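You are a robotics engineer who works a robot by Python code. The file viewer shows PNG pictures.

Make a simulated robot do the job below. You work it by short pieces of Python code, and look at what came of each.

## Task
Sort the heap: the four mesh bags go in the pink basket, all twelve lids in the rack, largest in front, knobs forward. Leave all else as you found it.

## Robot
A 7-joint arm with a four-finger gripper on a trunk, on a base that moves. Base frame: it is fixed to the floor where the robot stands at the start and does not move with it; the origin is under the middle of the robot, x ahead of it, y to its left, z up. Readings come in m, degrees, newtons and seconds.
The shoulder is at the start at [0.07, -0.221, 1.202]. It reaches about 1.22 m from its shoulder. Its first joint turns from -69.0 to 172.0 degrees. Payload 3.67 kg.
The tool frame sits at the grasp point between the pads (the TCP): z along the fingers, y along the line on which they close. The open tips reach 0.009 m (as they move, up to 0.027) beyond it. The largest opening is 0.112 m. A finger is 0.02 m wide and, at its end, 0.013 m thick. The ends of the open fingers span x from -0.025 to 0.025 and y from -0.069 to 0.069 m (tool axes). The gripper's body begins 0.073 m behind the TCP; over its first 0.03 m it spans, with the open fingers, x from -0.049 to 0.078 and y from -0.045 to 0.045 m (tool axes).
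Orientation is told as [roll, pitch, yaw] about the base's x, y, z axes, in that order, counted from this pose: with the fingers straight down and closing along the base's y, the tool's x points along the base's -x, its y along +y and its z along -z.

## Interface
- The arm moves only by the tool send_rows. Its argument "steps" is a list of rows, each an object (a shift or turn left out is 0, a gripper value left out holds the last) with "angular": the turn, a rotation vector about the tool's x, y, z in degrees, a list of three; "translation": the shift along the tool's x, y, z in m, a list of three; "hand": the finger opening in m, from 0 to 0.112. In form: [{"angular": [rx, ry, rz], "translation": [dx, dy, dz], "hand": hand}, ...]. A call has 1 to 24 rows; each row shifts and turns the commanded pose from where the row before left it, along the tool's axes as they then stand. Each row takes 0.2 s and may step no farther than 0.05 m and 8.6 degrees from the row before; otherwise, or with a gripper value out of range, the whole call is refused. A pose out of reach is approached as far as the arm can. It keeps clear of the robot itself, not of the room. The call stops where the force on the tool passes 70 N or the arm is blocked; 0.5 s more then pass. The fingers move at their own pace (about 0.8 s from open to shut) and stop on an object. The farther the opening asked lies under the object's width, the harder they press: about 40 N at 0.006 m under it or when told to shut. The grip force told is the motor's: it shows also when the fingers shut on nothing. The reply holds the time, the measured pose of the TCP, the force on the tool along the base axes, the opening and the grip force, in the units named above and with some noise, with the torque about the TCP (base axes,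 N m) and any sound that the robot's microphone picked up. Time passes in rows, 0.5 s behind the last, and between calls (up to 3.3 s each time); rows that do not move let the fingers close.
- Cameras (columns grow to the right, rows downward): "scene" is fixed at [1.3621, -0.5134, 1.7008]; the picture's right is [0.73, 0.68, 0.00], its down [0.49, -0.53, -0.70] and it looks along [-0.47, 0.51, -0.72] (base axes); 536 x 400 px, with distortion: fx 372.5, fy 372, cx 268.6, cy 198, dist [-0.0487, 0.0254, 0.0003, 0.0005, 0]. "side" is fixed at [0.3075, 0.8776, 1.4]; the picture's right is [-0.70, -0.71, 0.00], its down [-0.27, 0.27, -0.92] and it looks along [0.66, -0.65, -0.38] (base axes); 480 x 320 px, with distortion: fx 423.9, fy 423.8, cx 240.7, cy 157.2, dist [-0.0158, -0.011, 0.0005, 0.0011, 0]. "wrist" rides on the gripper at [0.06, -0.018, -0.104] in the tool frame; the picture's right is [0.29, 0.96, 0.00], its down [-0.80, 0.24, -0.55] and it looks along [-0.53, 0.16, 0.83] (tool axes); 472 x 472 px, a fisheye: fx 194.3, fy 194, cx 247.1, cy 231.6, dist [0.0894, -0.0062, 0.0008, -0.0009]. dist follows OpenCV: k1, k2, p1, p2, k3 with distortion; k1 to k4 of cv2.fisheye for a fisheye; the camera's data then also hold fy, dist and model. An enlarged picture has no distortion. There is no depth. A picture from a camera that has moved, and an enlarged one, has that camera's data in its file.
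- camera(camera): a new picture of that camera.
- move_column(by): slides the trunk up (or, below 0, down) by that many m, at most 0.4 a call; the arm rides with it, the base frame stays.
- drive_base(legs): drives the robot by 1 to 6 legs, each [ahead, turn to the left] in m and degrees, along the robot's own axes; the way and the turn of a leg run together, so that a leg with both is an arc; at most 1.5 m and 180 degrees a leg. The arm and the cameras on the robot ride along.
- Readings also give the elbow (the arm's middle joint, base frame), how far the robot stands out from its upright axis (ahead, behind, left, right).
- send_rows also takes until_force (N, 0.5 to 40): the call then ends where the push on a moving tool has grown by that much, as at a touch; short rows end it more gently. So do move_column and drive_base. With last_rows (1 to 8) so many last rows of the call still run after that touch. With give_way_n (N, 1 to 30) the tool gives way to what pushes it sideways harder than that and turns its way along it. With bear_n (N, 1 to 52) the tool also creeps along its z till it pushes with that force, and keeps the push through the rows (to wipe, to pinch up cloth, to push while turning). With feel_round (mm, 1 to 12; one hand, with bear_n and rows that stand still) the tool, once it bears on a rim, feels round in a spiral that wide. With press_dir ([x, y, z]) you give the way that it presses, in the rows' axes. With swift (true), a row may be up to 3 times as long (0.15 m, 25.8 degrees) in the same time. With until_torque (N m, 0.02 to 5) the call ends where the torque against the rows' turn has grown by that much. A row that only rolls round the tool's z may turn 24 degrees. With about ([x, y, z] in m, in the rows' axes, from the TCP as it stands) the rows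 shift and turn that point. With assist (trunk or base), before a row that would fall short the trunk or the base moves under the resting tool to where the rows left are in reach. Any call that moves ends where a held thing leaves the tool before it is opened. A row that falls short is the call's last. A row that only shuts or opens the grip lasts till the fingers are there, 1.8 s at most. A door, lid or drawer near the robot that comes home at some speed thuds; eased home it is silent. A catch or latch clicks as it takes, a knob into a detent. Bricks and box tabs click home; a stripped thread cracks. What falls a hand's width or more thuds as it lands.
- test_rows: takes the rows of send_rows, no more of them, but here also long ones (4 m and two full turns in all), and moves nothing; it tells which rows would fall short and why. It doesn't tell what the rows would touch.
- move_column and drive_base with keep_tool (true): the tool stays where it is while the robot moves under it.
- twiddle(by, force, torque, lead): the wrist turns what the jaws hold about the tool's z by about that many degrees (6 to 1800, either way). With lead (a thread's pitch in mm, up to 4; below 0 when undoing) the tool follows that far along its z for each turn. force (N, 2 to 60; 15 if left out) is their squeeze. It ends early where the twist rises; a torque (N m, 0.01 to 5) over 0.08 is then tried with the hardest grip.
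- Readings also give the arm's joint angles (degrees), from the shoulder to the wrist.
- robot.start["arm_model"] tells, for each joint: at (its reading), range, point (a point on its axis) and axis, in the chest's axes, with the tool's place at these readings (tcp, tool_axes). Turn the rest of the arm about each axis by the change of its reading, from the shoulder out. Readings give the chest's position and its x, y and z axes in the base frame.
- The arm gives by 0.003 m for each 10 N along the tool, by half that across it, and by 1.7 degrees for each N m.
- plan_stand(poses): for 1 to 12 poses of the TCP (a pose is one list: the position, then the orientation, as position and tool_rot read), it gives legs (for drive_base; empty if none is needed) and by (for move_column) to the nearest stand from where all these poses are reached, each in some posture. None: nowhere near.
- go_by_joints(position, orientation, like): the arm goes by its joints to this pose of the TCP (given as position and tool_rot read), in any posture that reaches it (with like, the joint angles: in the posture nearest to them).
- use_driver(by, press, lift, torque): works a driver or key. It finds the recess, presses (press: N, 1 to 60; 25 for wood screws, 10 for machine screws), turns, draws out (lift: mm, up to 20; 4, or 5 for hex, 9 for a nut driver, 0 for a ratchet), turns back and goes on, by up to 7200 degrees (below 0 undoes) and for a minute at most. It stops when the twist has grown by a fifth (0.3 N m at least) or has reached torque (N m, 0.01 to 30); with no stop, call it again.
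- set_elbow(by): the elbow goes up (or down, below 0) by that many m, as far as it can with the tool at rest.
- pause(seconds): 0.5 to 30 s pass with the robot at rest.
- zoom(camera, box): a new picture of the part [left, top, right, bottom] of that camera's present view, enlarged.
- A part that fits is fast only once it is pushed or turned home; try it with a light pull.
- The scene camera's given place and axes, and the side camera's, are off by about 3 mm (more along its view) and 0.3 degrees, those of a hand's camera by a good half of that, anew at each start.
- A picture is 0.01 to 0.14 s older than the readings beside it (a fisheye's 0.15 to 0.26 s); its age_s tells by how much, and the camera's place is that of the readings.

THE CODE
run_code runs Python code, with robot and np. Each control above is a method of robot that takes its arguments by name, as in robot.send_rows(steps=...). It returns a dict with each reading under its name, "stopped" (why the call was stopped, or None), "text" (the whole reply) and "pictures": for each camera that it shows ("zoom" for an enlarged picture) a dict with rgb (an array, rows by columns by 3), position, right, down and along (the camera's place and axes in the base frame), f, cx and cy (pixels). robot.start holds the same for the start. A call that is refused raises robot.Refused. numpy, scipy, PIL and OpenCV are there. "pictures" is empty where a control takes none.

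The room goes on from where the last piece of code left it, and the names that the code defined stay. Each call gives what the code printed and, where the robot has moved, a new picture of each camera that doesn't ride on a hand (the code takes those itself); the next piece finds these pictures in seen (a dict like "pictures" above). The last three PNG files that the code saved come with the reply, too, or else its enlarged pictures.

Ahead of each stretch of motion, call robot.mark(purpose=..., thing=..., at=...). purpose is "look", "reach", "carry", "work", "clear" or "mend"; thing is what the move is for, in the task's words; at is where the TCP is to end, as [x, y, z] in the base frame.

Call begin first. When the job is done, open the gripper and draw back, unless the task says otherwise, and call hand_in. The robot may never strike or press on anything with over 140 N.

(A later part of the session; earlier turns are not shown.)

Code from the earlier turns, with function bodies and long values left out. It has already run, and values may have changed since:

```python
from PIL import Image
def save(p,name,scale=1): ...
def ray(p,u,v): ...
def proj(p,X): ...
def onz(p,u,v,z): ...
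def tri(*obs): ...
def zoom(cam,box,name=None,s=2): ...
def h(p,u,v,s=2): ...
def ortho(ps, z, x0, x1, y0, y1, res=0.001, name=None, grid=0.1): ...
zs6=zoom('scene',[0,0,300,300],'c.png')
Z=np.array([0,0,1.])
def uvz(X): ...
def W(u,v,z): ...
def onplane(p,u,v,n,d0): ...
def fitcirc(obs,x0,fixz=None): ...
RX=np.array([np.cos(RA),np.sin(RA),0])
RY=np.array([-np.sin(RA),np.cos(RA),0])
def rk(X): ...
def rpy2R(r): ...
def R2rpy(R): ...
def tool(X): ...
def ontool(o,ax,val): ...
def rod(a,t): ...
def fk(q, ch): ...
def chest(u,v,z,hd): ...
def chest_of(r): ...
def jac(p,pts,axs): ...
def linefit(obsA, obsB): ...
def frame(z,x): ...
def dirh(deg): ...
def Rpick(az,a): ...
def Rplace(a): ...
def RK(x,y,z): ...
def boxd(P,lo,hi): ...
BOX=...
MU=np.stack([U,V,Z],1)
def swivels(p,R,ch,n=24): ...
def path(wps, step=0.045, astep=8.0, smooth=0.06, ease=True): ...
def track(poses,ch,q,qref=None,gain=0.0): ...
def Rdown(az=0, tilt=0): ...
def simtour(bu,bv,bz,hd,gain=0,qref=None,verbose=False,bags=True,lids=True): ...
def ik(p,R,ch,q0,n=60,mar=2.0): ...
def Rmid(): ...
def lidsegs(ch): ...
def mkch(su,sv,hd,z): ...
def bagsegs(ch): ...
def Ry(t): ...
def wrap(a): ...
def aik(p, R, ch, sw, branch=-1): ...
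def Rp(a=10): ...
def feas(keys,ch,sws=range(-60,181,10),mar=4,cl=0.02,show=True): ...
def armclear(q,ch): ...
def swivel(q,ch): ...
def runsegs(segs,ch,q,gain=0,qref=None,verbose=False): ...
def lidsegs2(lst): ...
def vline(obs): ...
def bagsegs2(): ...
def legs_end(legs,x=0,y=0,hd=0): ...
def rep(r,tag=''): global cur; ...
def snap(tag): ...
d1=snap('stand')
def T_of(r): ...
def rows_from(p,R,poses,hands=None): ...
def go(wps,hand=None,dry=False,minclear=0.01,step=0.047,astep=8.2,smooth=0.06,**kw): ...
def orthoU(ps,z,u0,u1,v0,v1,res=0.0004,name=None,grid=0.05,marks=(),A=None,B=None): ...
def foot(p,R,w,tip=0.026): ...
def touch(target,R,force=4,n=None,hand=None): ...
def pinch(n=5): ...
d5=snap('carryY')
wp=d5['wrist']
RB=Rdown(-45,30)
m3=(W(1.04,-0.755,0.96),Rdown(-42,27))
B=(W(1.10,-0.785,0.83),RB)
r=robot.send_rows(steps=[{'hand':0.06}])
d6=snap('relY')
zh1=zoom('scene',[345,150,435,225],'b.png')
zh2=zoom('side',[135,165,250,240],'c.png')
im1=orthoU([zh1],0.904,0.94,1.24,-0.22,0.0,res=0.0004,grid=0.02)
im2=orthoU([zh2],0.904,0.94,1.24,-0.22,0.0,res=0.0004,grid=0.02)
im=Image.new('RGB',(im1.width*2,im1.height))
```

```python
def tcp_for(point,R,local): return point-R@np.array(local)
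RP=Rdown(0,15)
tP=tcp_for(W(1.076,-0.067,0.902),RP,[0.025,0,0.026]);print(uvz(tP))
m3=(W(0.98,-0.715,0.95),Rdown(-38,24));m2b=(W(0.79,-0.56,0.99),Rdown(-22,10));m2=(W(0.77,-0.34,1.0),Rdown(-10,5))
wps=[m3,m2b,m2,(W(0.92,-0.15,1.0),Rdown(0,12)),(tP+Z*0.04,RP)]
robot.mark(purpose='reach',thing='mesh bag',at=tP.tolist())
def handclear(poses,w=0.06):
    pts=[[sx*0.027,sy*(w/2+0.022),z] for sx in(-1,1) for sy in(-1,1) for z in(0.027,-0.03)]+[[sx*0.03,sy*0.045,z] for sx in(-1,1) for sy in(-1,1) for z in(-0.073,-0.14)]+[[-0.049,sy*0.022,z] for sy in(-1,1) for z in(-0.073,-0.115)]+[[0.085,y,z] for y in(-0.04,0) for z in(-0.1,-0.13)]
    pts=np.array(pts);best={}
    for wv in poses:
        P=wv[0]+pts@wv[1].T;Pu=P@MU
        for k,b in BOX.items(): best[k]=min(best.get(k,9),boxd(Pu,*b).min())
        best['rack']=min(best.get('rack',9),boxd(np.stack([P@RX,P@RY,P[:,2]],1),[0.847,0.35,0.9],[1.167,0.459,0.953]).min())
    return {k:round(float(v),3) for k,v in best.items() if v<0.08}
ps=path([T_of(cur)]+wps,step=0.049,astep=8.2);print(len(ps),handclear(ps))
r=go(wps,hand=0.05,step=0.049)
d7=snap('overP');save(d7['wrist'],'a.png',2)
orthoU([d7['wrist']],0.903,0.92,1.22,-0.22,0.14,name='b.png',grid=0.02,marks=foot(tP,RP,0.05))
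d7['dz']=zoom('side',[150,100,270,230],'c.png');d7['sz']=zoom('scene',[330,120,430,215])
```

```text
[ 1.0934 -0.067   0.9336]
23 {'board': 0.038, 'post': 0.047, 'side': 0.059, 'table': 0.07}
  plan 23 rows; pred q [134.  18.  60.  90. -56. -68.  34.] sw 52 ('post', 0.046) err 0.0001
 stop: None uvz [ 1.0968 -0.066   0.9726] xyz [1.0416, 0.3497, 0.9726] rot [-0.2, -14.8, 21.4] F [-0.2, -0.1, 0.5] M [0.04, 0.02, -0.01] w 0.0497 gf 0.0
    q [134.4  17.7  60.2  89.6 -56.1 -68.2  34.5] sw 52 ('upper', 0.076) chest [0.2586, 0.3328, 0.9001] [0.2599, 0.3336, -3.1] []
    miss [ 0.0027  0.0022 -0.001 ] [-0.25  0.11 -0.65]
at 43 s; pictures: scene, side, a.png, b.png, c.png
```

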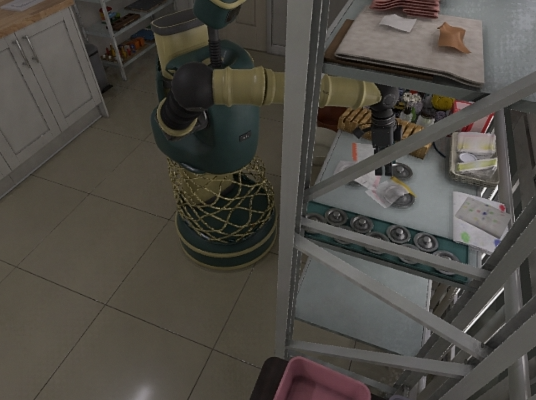

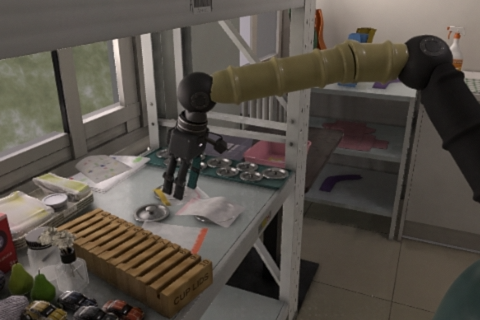

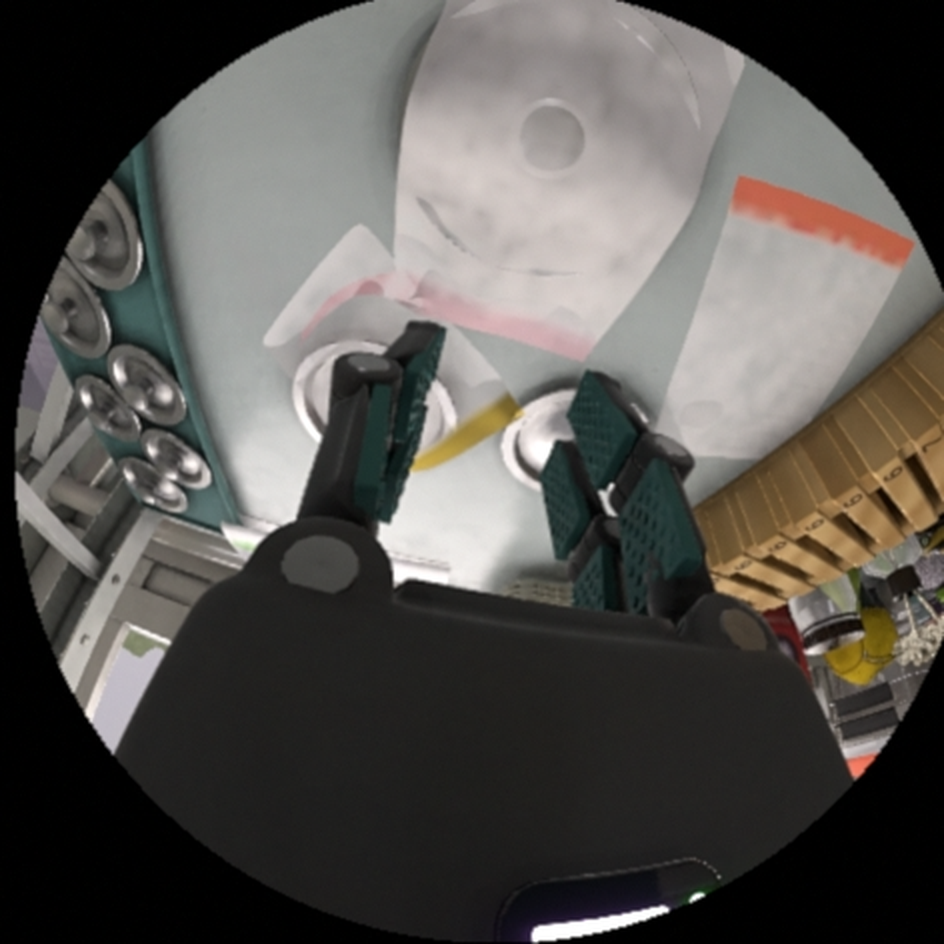

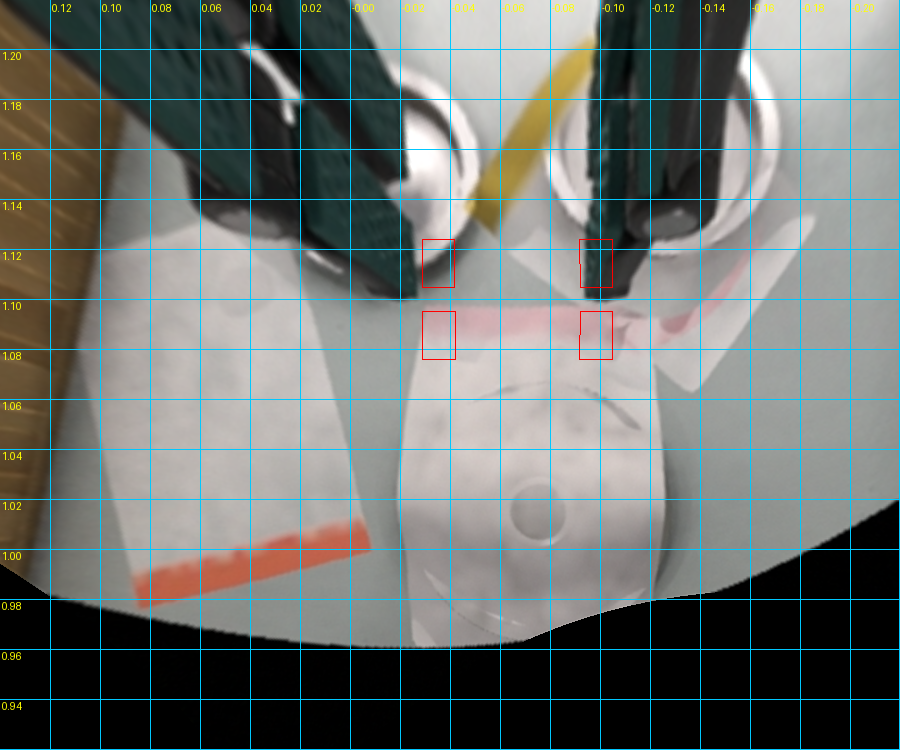

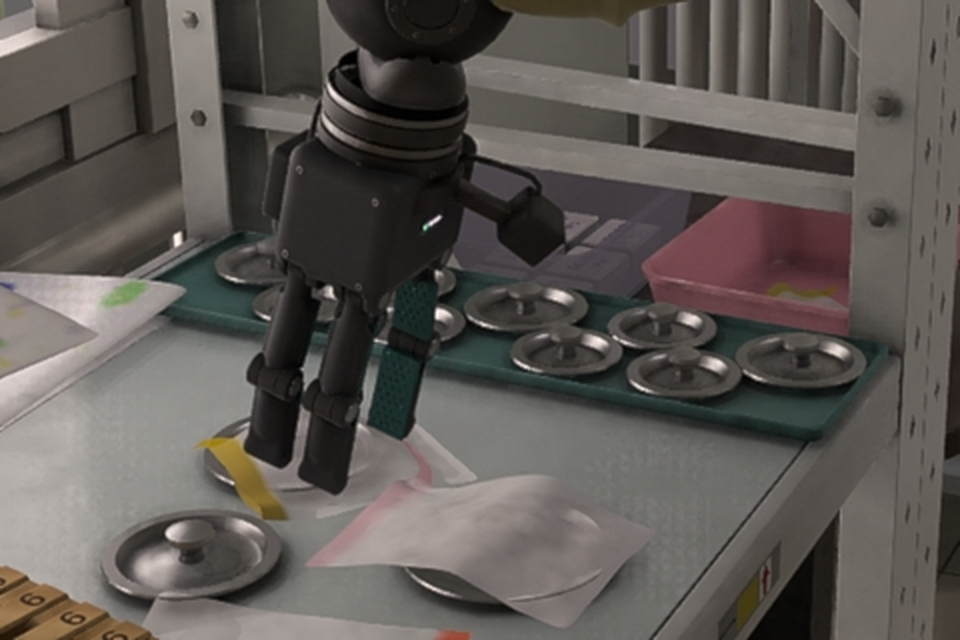

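```python
for i in range(4):
    c=robot.camera(camera='wrist');print([k for k in c],c['text'][:80],c['pictures']['wrist']['position'],c['pictures']['wrist']['along'])
tP=tcp_for(W(1.076,-0.069,0.902),RP,[0.025,0,0.026])
robot.mark(purpose='reach',thing='mesh bag',at=tP.tolist())
r=touch(tP-Z*0.006,RP,4)
robot.mark(purpose='work',thing='mesh bag',at=cur['position'])
r=pinch(5)
d8=snap('pinchP');save(d8['wrist'],'a.png',2);zoom('side',[160,160,245,230],'b.png')
```

```text
['stopped', 'text', 'taken', 'pictures'] taken [0.9694 0.3017 1.0573] [ 0.6196  0.4101 -0.6693]
['stopped', 'text', 'taken', 'pictures'] taken [0.9694 0.3017 1.0573] [ 0.6196  0.4101 -0.6693]
['stopped', 'text', 'taken', 'pictures'] taken [0.9694 0.3017 1.0573] [ 0.6196  0.4101 -0.6693]
['stopped', 'text', 'taken', 'pictures'] taken [0.9694 0.3017 1.0573] [ 0.6196  0.4101 -0.6693]
touch stop: stopped in row 4: the force on the tool changed by as much as was asked; the commanded pose now lies on the row's line, as far along as the tool got uvz [ 1.0932 -0.0691  0.9337] xyz [1.0395, 0.3455, 0.9337] rot [-0.1, -14.9, 22.0] F [-0.8, -0.6, 1.0] M [0.0, 0.05, 0.0] w 0.0497 gf 0.0
    q [133.1  18.3  58.7  92.5 -58.  -64.7  35.7] sw 51 ('upper', 0.102) chest [0.2587, 0.333, 0.9005] [0.2599, 0.3336, -3.1] []
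pinch stop: None uvz [ 1.0955 -0.0689  0.9322] xyz [1.0415, 0.3465, 0.9322] rot [0.2, -15.0, 22.1] F [-0.6, -0.3, 2.5] M [-0.01, 0.05, -0.02] w 0.0033 gf 37.0
    q [133.   18.3  58.7  92.5 -57.9 -64.4  35.3] sw 51 ('upper', 0.103) chest [0.2585, 0.333, 0.9006] [0.2599, 0.3336, -3.1] []
at 48 s; pictures: scene, side, a.png, b.png
```

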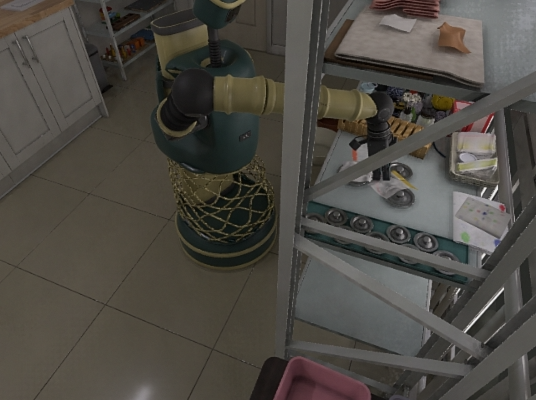

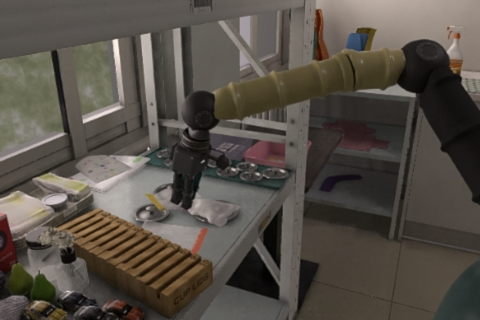

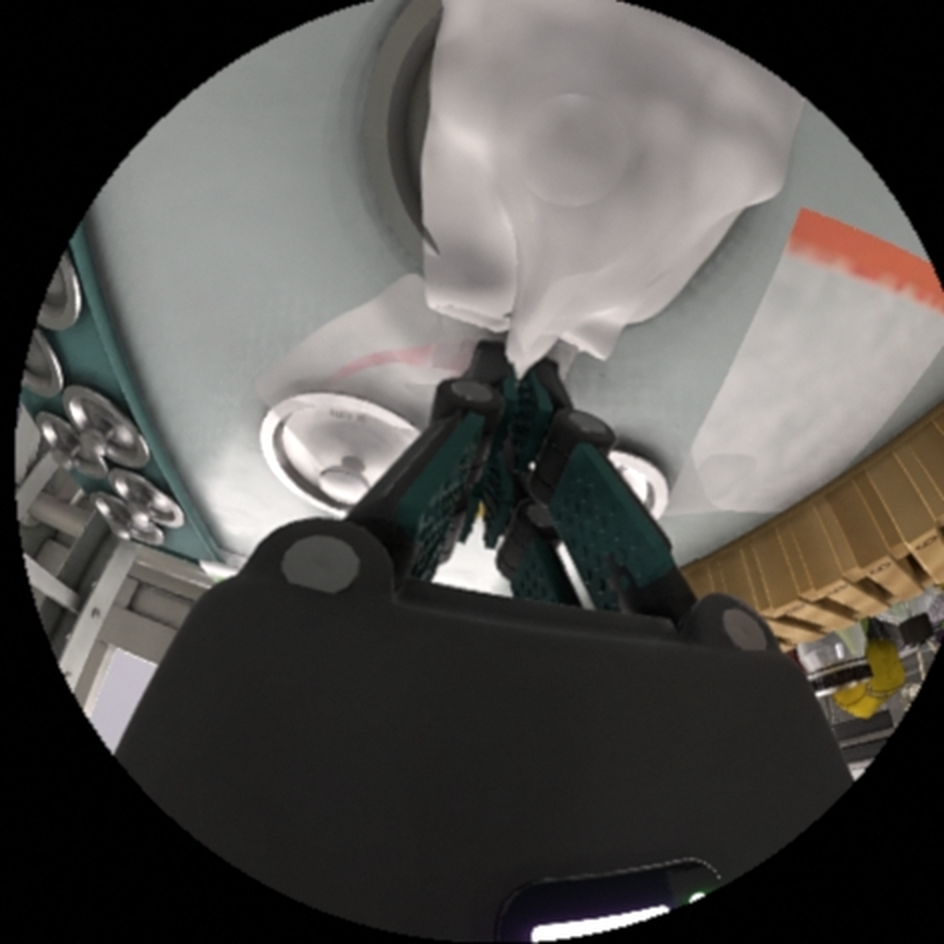

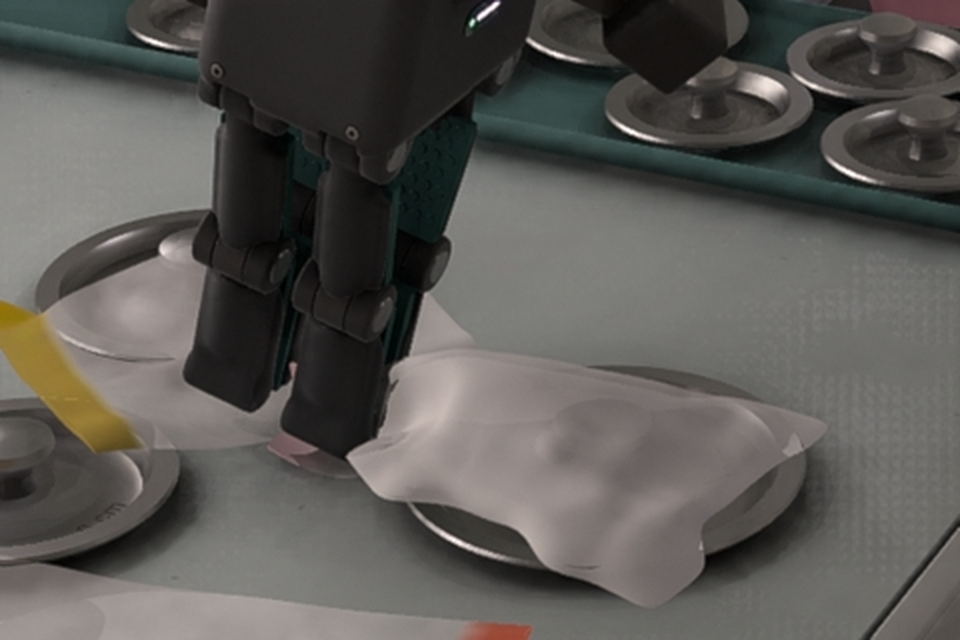

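```python
robot.mark(purpose='carry',thing='mesh bag',at=W(1.06,-0.085,1.03).tolist())
r=go([(W(1.088,-0.07,0.99),Rdown(0,15)),(W(1.05,-0.09,1.03),Rdown(0,15))],step=0.035)
d9=snap('liftP');save(d9['wrist'],'a.png',2);zoom('side',[130,120,260,235],'b.png');zoom('scene',[340,140,440,225],'c.png')
```

```text
plan 5 rows; pred q [139.  23.  61.  92. -54. -72.  32.] sw 53 ('upper', 0.036) err 0.0
 stop: None uvz [ 1.049  -0.0891  1.0292] xyz [1.006, 0.3104, 1.0292] rot [-0.3, -15.4, 22.3] F [0.9, -0.8, -0.7] M [0.02, 0.01, 0.01] w 0.0045 gf 39.7
    q [139.6  22.5  60.7  93.  -53.8 -71.2  32.5] sw 53 ('upper', 0.035) chest [0.2581, 0.3332, 0.9028] [0.26, 0.3336, -3.0] []
    miss [-0.0013  0.0005 -0.0008] [-0.12 -0.48  0.22]
at 50 s; pictures: scene, side, a.png, b.png, c.png
```

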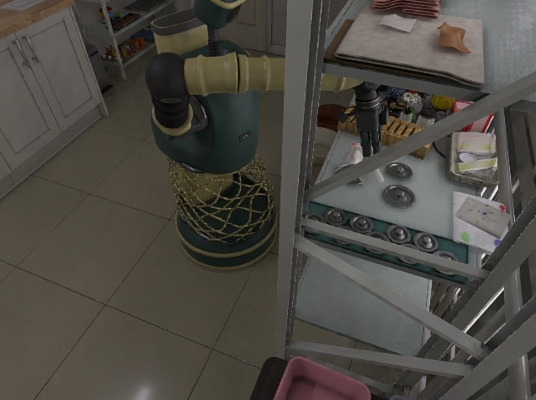

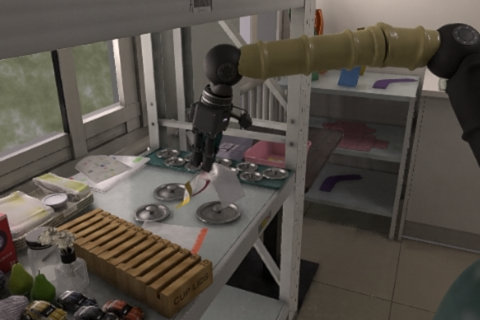

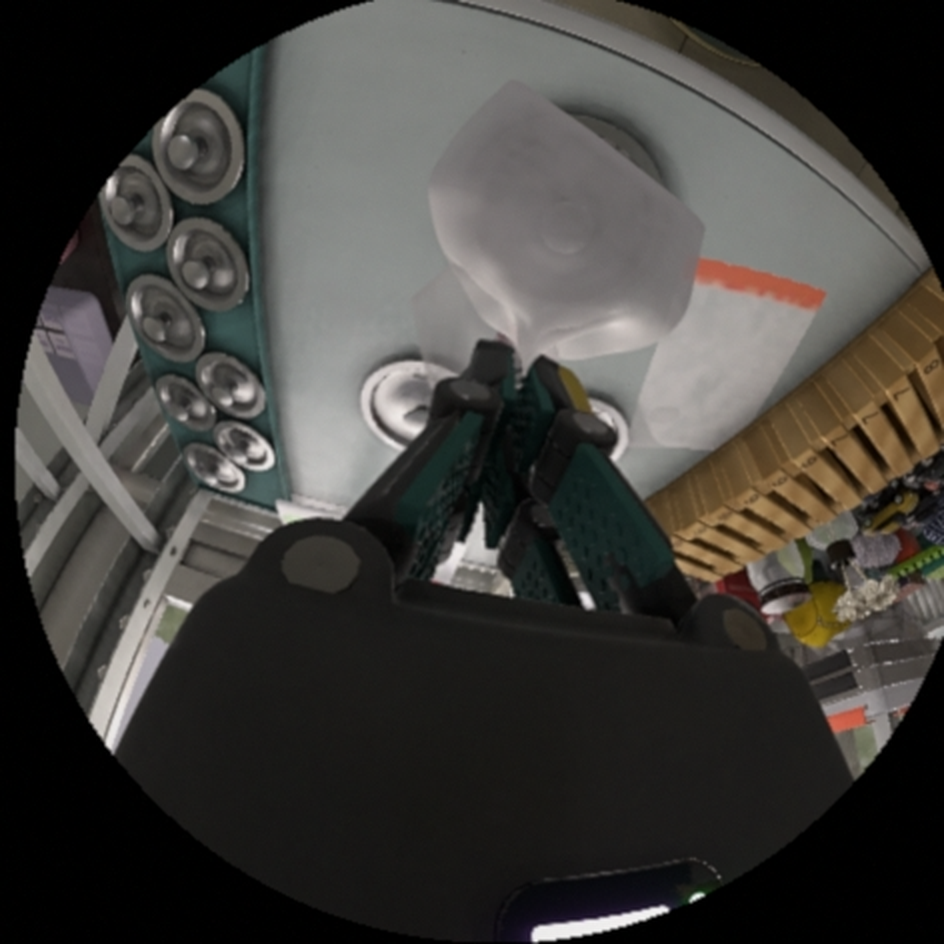

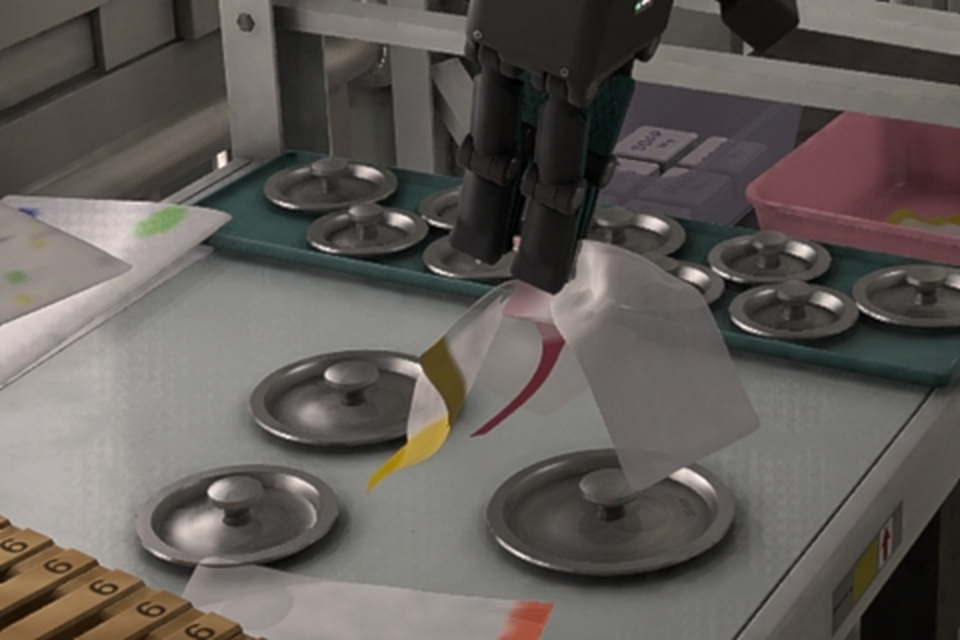

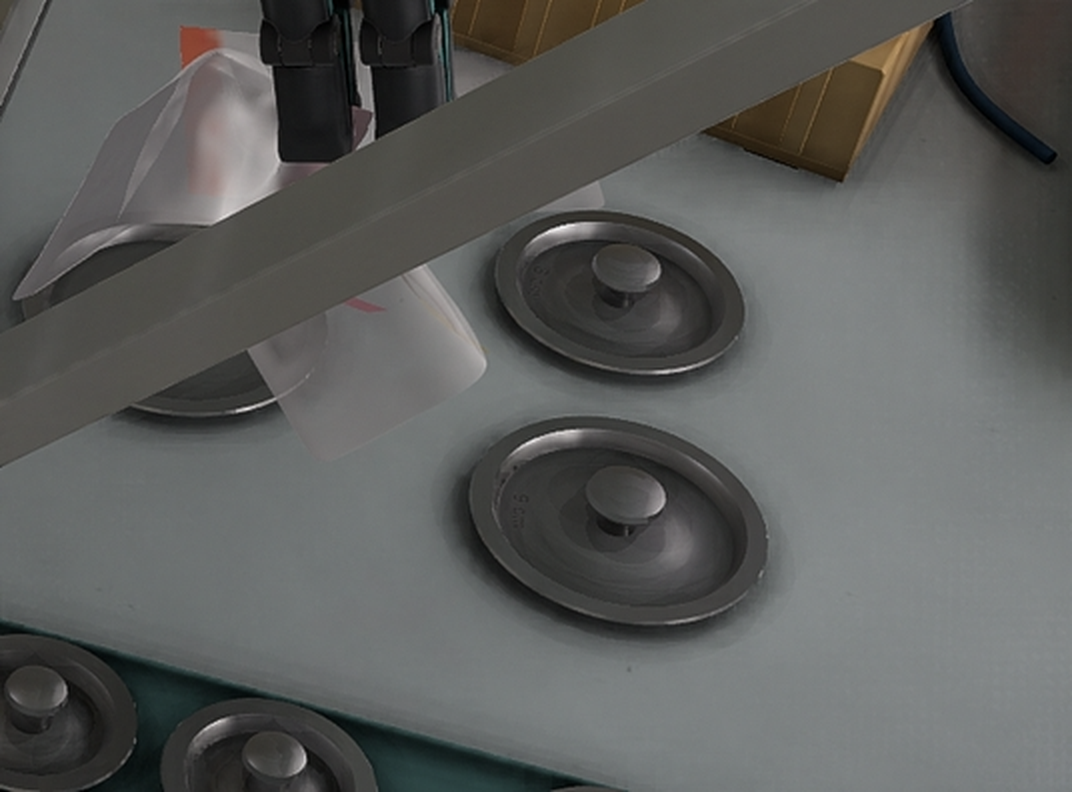

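```python
zoom('side',[175,155,235,210],'a.png');zoom('wrist',[215,150,305,240],'b.png');zoom('scene',[350,140,395,190],'c.png')
```

```text
at 54 s; pictures: a.png, b.png, c.png
```

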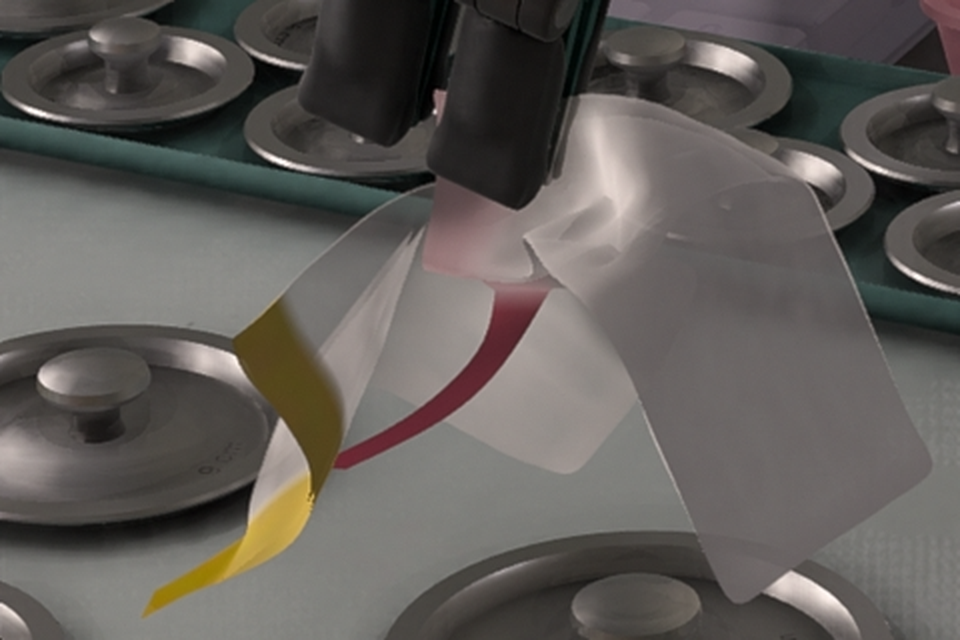

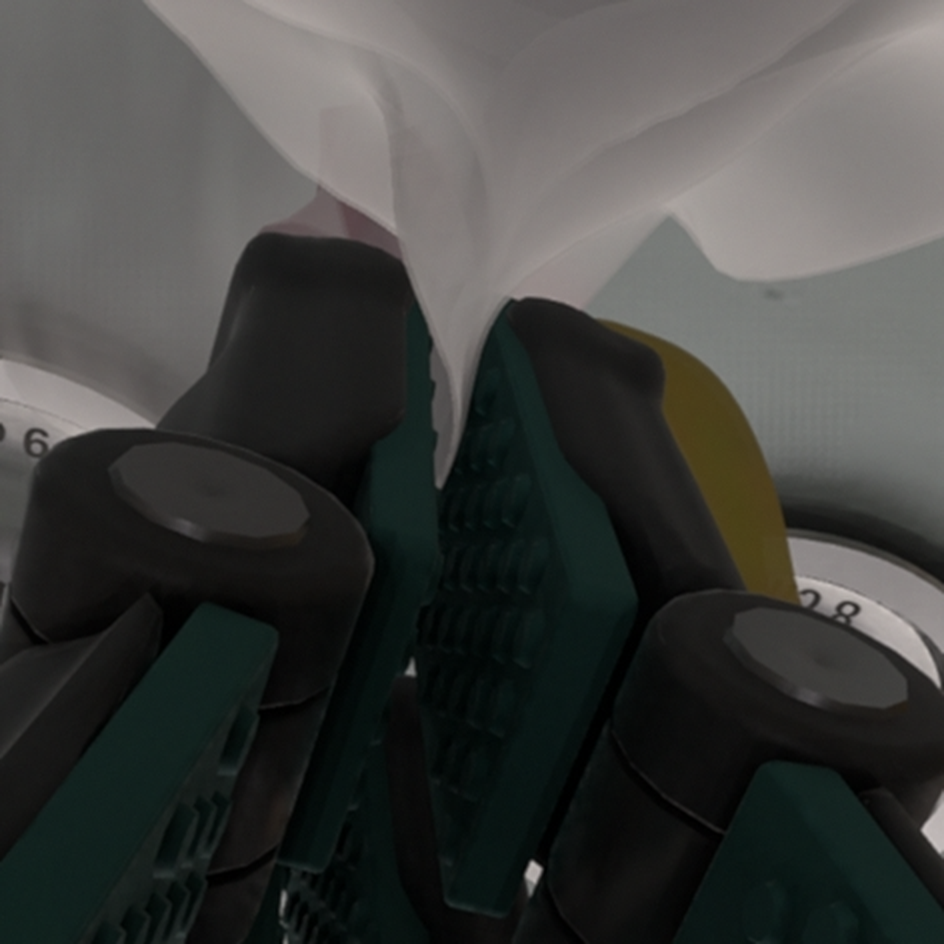

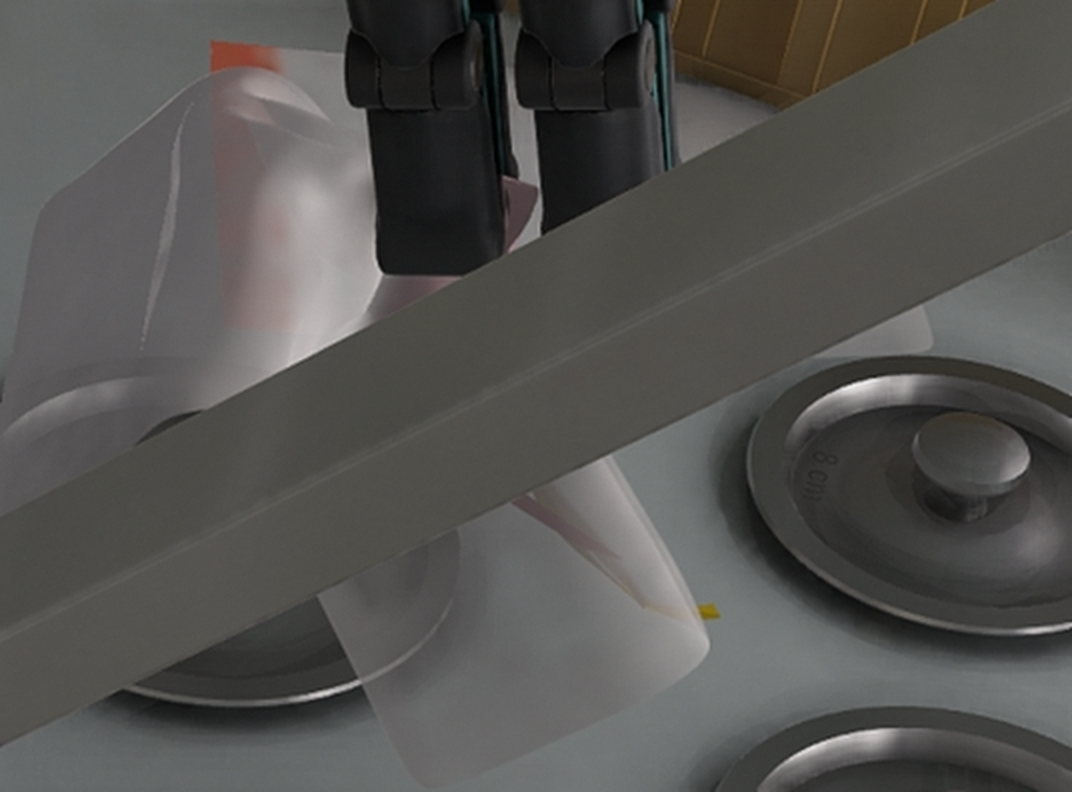

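```python
m1=(W(0.85,-0.14,1.04),Rdown(0,17));m2=(W(0.755,-0.33,1.02),Rdown(-10,5));m2b=(W(0.78,-0.58,1.0),Rdown(-25,10));m3=(W(1.06,-0.76,0.98),Rdown(-42,27))
B=(W(1.09,-0.78,0.835),RB)
robot.mark(purpose='carry',thing='mesh bags',at=B[0].tolist())
ps=path([T_of(cur),m1,m2,m2b,m3],step=0.047,astep=8.2);print(len(ps),handclear(ps))
r=go([m1,m2,m2b,m3])
d10=snap('overB');save(d10['wrist'],'a.png',2);zoom('side',[230,100,330,190],'b.png');zoom('scene',[250,320,400,400],'c.png')
```

```text
22 {'post': 0.065, 'side': 0.075}
  plan 22 rows; pred q [119.  33.  49.  34. -63. -71.  12.] sw 61 ('upper', 0.038) err 0.0
 stop: None uvz [ 1.0584 -0.7602  0.9794] xyz [1.2661, -0.3084, 0.9794] rot [-0.3, -26.8, -20.2] F [0.4, 0.2, -1.9] M [0.04, 0.04, 0.05] w 0.004 gf 39.5
    q [118.9  33.5  50.1  35.  -64.3 -71.1  12.9] sw 61 ('post', 0.043) chest [0.2602, 0.3343, 0.9038] [0.2599, 0.3336, -3.1] []
    miss [-0.0014 -0.0008 -0.0006] [-0.18  0.28 -0.34]
at 61 s; pictures: scene, side, a.png, b.png, c.png
```

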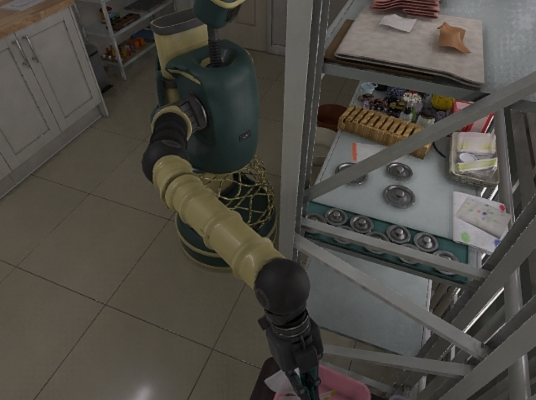

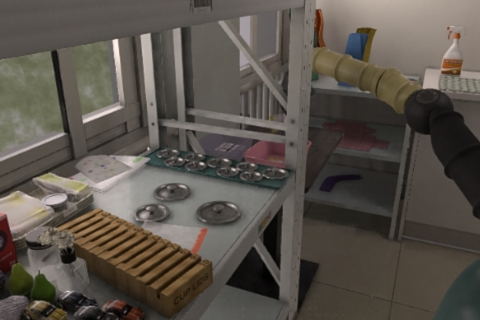

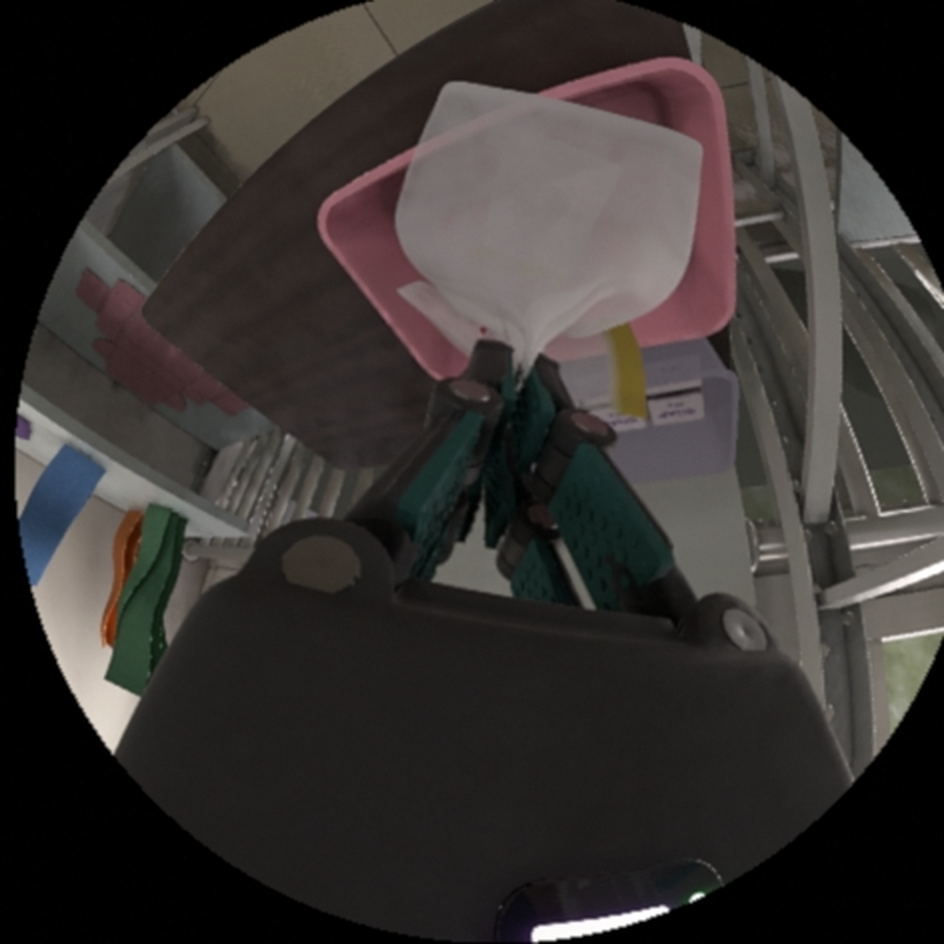

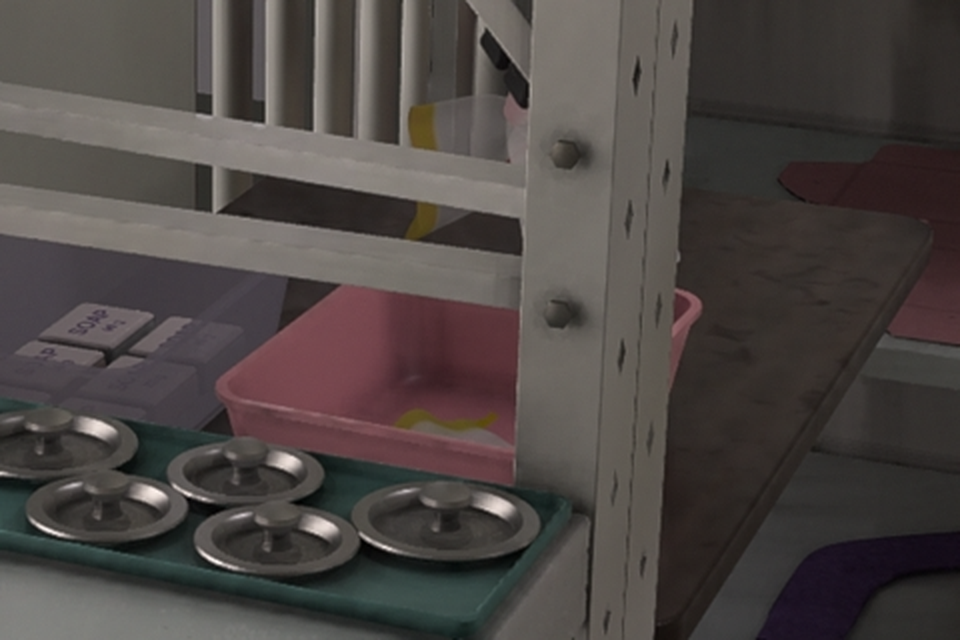

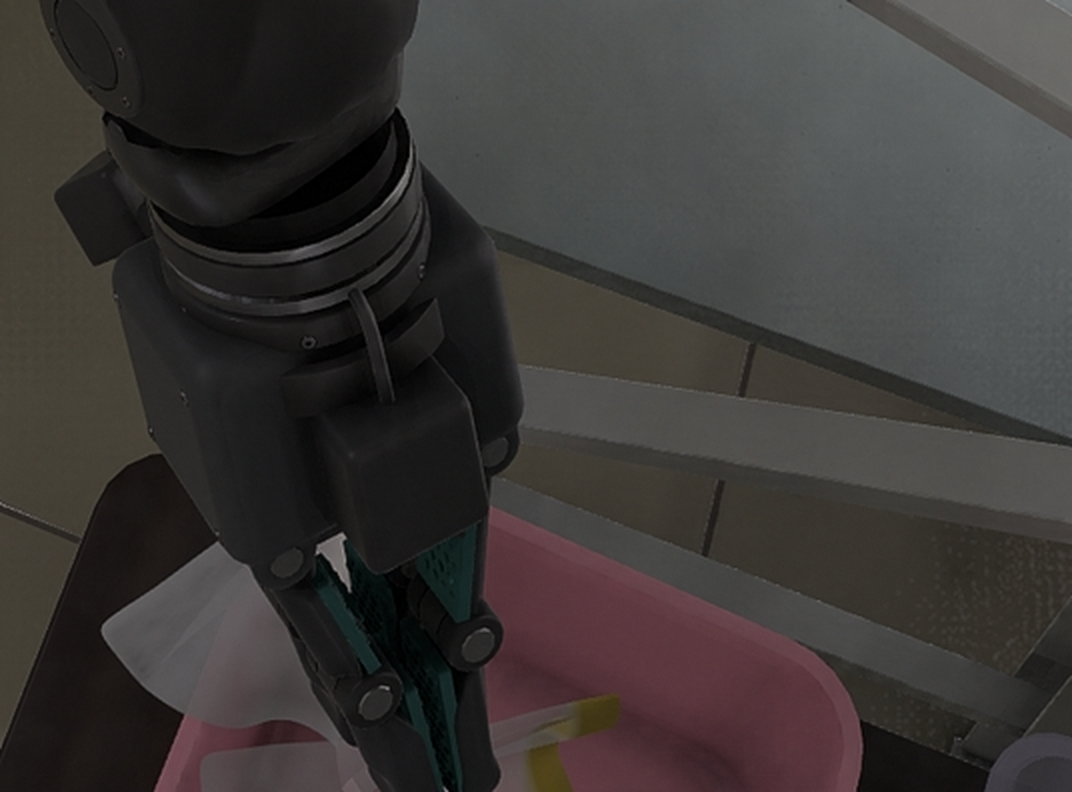

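```python
zs=zoom('scene',[250,320,400,400]);zd=zoom('side',[230,100,330,190]);wp=d10['wrist']
X,e=tri(h(zs,103,630),h(wp,447,85));print('P corner',uvz(X),e)
X,e=tri(h(zs,618,697),h(wp,642,415),h(zd,410,108));print('band',uvz(X),e)
X,e=tri(h(zs,203,760),h(wp,398,290));print('Y corner',uvz(X),e)
```

```text
P corner [ 0.9718 -0.7482  0.8919] [0.0013, 0.0013]
band [ 1.1117 -0.7253  0.9414] [0.004, 0.006, 0.0052]
Y corner [ 1.0151 -0.7824  0.941 ] [0.0024, 0.0024]
at 64 s; pictures: 099_zoom.png, 100_zoom.png
```

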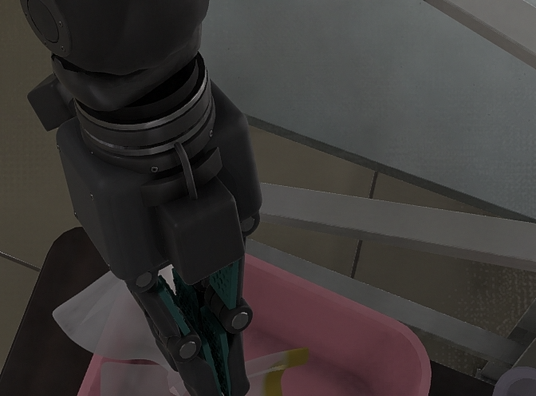

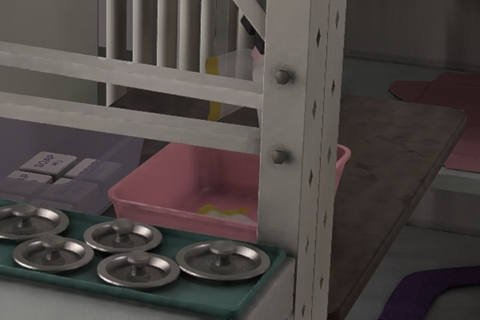

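```python
B=(W(1.108,-0.792,0.822),Rdown(-45,29))
robot.mark(purpose='carry',thing='mesh bags',at=B[0].tolist())
r=go([(W(1.104,-0.79,0.92),Rdown(-45,29)),B],step=0.035,smooth=0.03)
robot.mark(purpose='clear',thing='mesh bags',at=B[0].tolist())
r=robot.send_rows(steps=[{'hand':0.055}]);rep(r)
d11=snap('relP');save(d11['wrist'],'a.png',2)
zh3=zoom('scene',[335,135,435,215],'b.png');zh4=zoom('side',[125,175,250,260],'c.png')
```

```text
plan 7 rows; pred q [105.  30.  52.  25. -63. -61.  12.] sw 57 ('post', 0.004) err 0.0001
Traceback (most recent call last):
  File "code39", line 4, in <module>
    r=go([(W(1.104,-0.79,0.92),Rdown(-45,29)),B],step=0.035,smooth=0.03)
  File "code25", line 18, in go
    assert cl[1]>minclear and len(rows)<=24
           ^^^^^^^^^^^^^^^^^^^^^^^^^^^^^^^^
AssertionError
at 64 s; pictures: none, as the robot has not moved
```

```python
print('front right',vline([h(d5['wrist'],640,480),h(d5['wrist'],720,630),h(d5['wrist'],600,390),h(d1['wrist'],22,520),h(d1['wrist'],150,420)]))
print('front left',vline([h(d5['wrist'],800,470),h(d5['wrist'],895,640),h(d1['wrist'],80,690),h(d1['wrist'],170,540)]))
print('right face back edge',vline([h(d10['wrist'],808,520),h(d10['wrist'],790,150),h(zs6,832,200),h(zs6,800,560)]))
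sc=robot.camera(camera='scene')['pictures']['scene'];q=np.array(cur['joint angles']);pts=fk(q,chest_of(cur))[2]
for t in (0,0.3,0.6,1):
    X=pts[3]+(pts[5]-pts[3])*t;print(proj(sc,X),sc['f']/((X-sc['position'])@sc['along']))
save(sc,'a.png',2)
```

```text
front right [ 0.9159 -0.4923]
front left [ 0.9096 -0.3654]
right face back edge [ 0.9944 -0.6933]
[[167.5819 165.9197]] 407.6952859280751
[[192.8252 192.4057]] 456.63715711368377
[[225.1582 226.2344]] 518.9325277042706
[[285.1984 288.755 ]] 634.3112342357391
at 68 s; pictures: a.png
```

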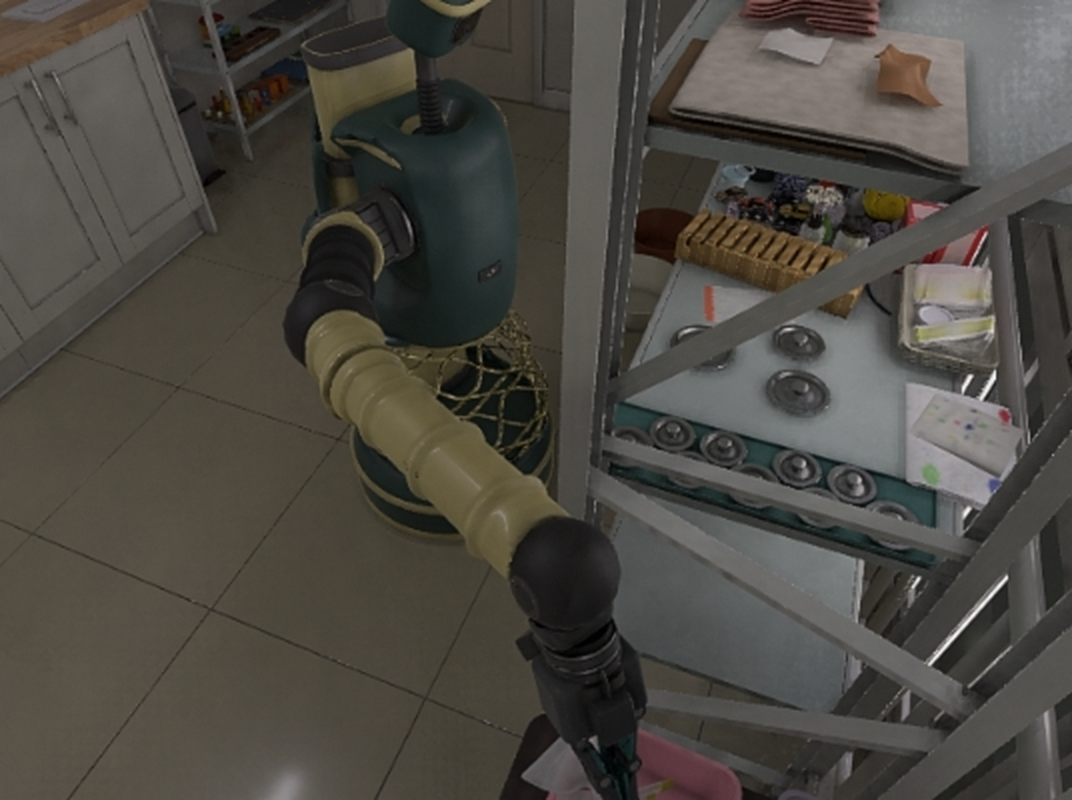

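```python
BOX['post']=([0.902,-0.492,0],[0.945,-0.357,2.2]);BOX['side']=([0.905,-0.485,0.0],[1.42,-0.368,2.2])
def armclear(q,ch):
    p,R,pts,axs=fk(q,ch);S,E,Wr=pts[1],pts[3],pts[5]
    t=np.linspace(0,1,20)[:,None]
    P=np.vstack([S+(E-S)*t,E+(Wr-E)*t]);r=np.r_[np.full(20,0.065),0.065,0.06,np.full(17,0.05),0.054]
    Pu=P@MU;out={k:(boxd(Pu,*b)-r).min() for k,b in BOX.items()}
    Pr=np.stack([P@RX,P@RY,P[:,2]],1);out['rack']=(boxd(Pr,[0.847,0.35,0.9],[1.167,0.459,0.953])-r).min()
    k=min(out,key=out.get);return k,round(float(out[k]),3)
B=(W(1.106,-0.792,0.822),Rdown(-43,29))
robot.mark(purpose='carry',thing='mesh bags',at=B[0].tolist())
r=go([(W(1.102,-0.79,0.92),Rdown(-43,29)),B],step=0.035,smooth=0.03)
robot.mark(purpose='clear',thing='mesh bags',at=B[0].tolist())
r=robot.send_rows(steps=[{'hand':0.055}]);rep(r)
d11=snap('relP');save(d11['wrist'],'a.png',2)
zh3=zoom('scene',[335,135,435,215],'b.png');zh4=zoom('side',[125,175,250,260],'c.png')
```

```text
plan 7 rows; pred q [105.  30.  52.  26. -62. -61.  10.] sw 58 ('post', 0.041) err 0.0001
 stop: None uvz [ 1.1075 -0.7922  0.8234] xyz [1.3236, -0.3197, 0.8234] rot [0.2, -29.1, -20.9] F [0.8, 0.3, 0.0] M [0.0, 0.02, -0.04] w 0.0044 gf 36.9
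    q [104.9  30.1  52.9  25.4 -62.9 -61.   10.2] sw 59 ('post', 0.052) chest [0.2605, 0.3335, 0.9015] [0.2599, 0.3336, -3.0] []
    miss [0.0014 0.0003 0.0014] [ 0.13 -0.16  0.2 ]
 stop: None uvz [ 1.1073 -0.793   0.8223] xyz [1.3237, -0.3205, 0.8223] rot [0.0, -28.9, -21.0] F [-0.7, 0.8, -0.5] M [0.01, -0.01, 0.01] w 0.0552 gf 0.1
    q [104.8  30.   52.9  25.3 -62.8 -61.   10.1] sw 59 ('post', 0.052) chest [0.2605, 0.3331, 0.9014] [0.2599, 0.3336, -3.1] []
at 71 s; pictures: scene, side, a.png, b.png, c.png
```

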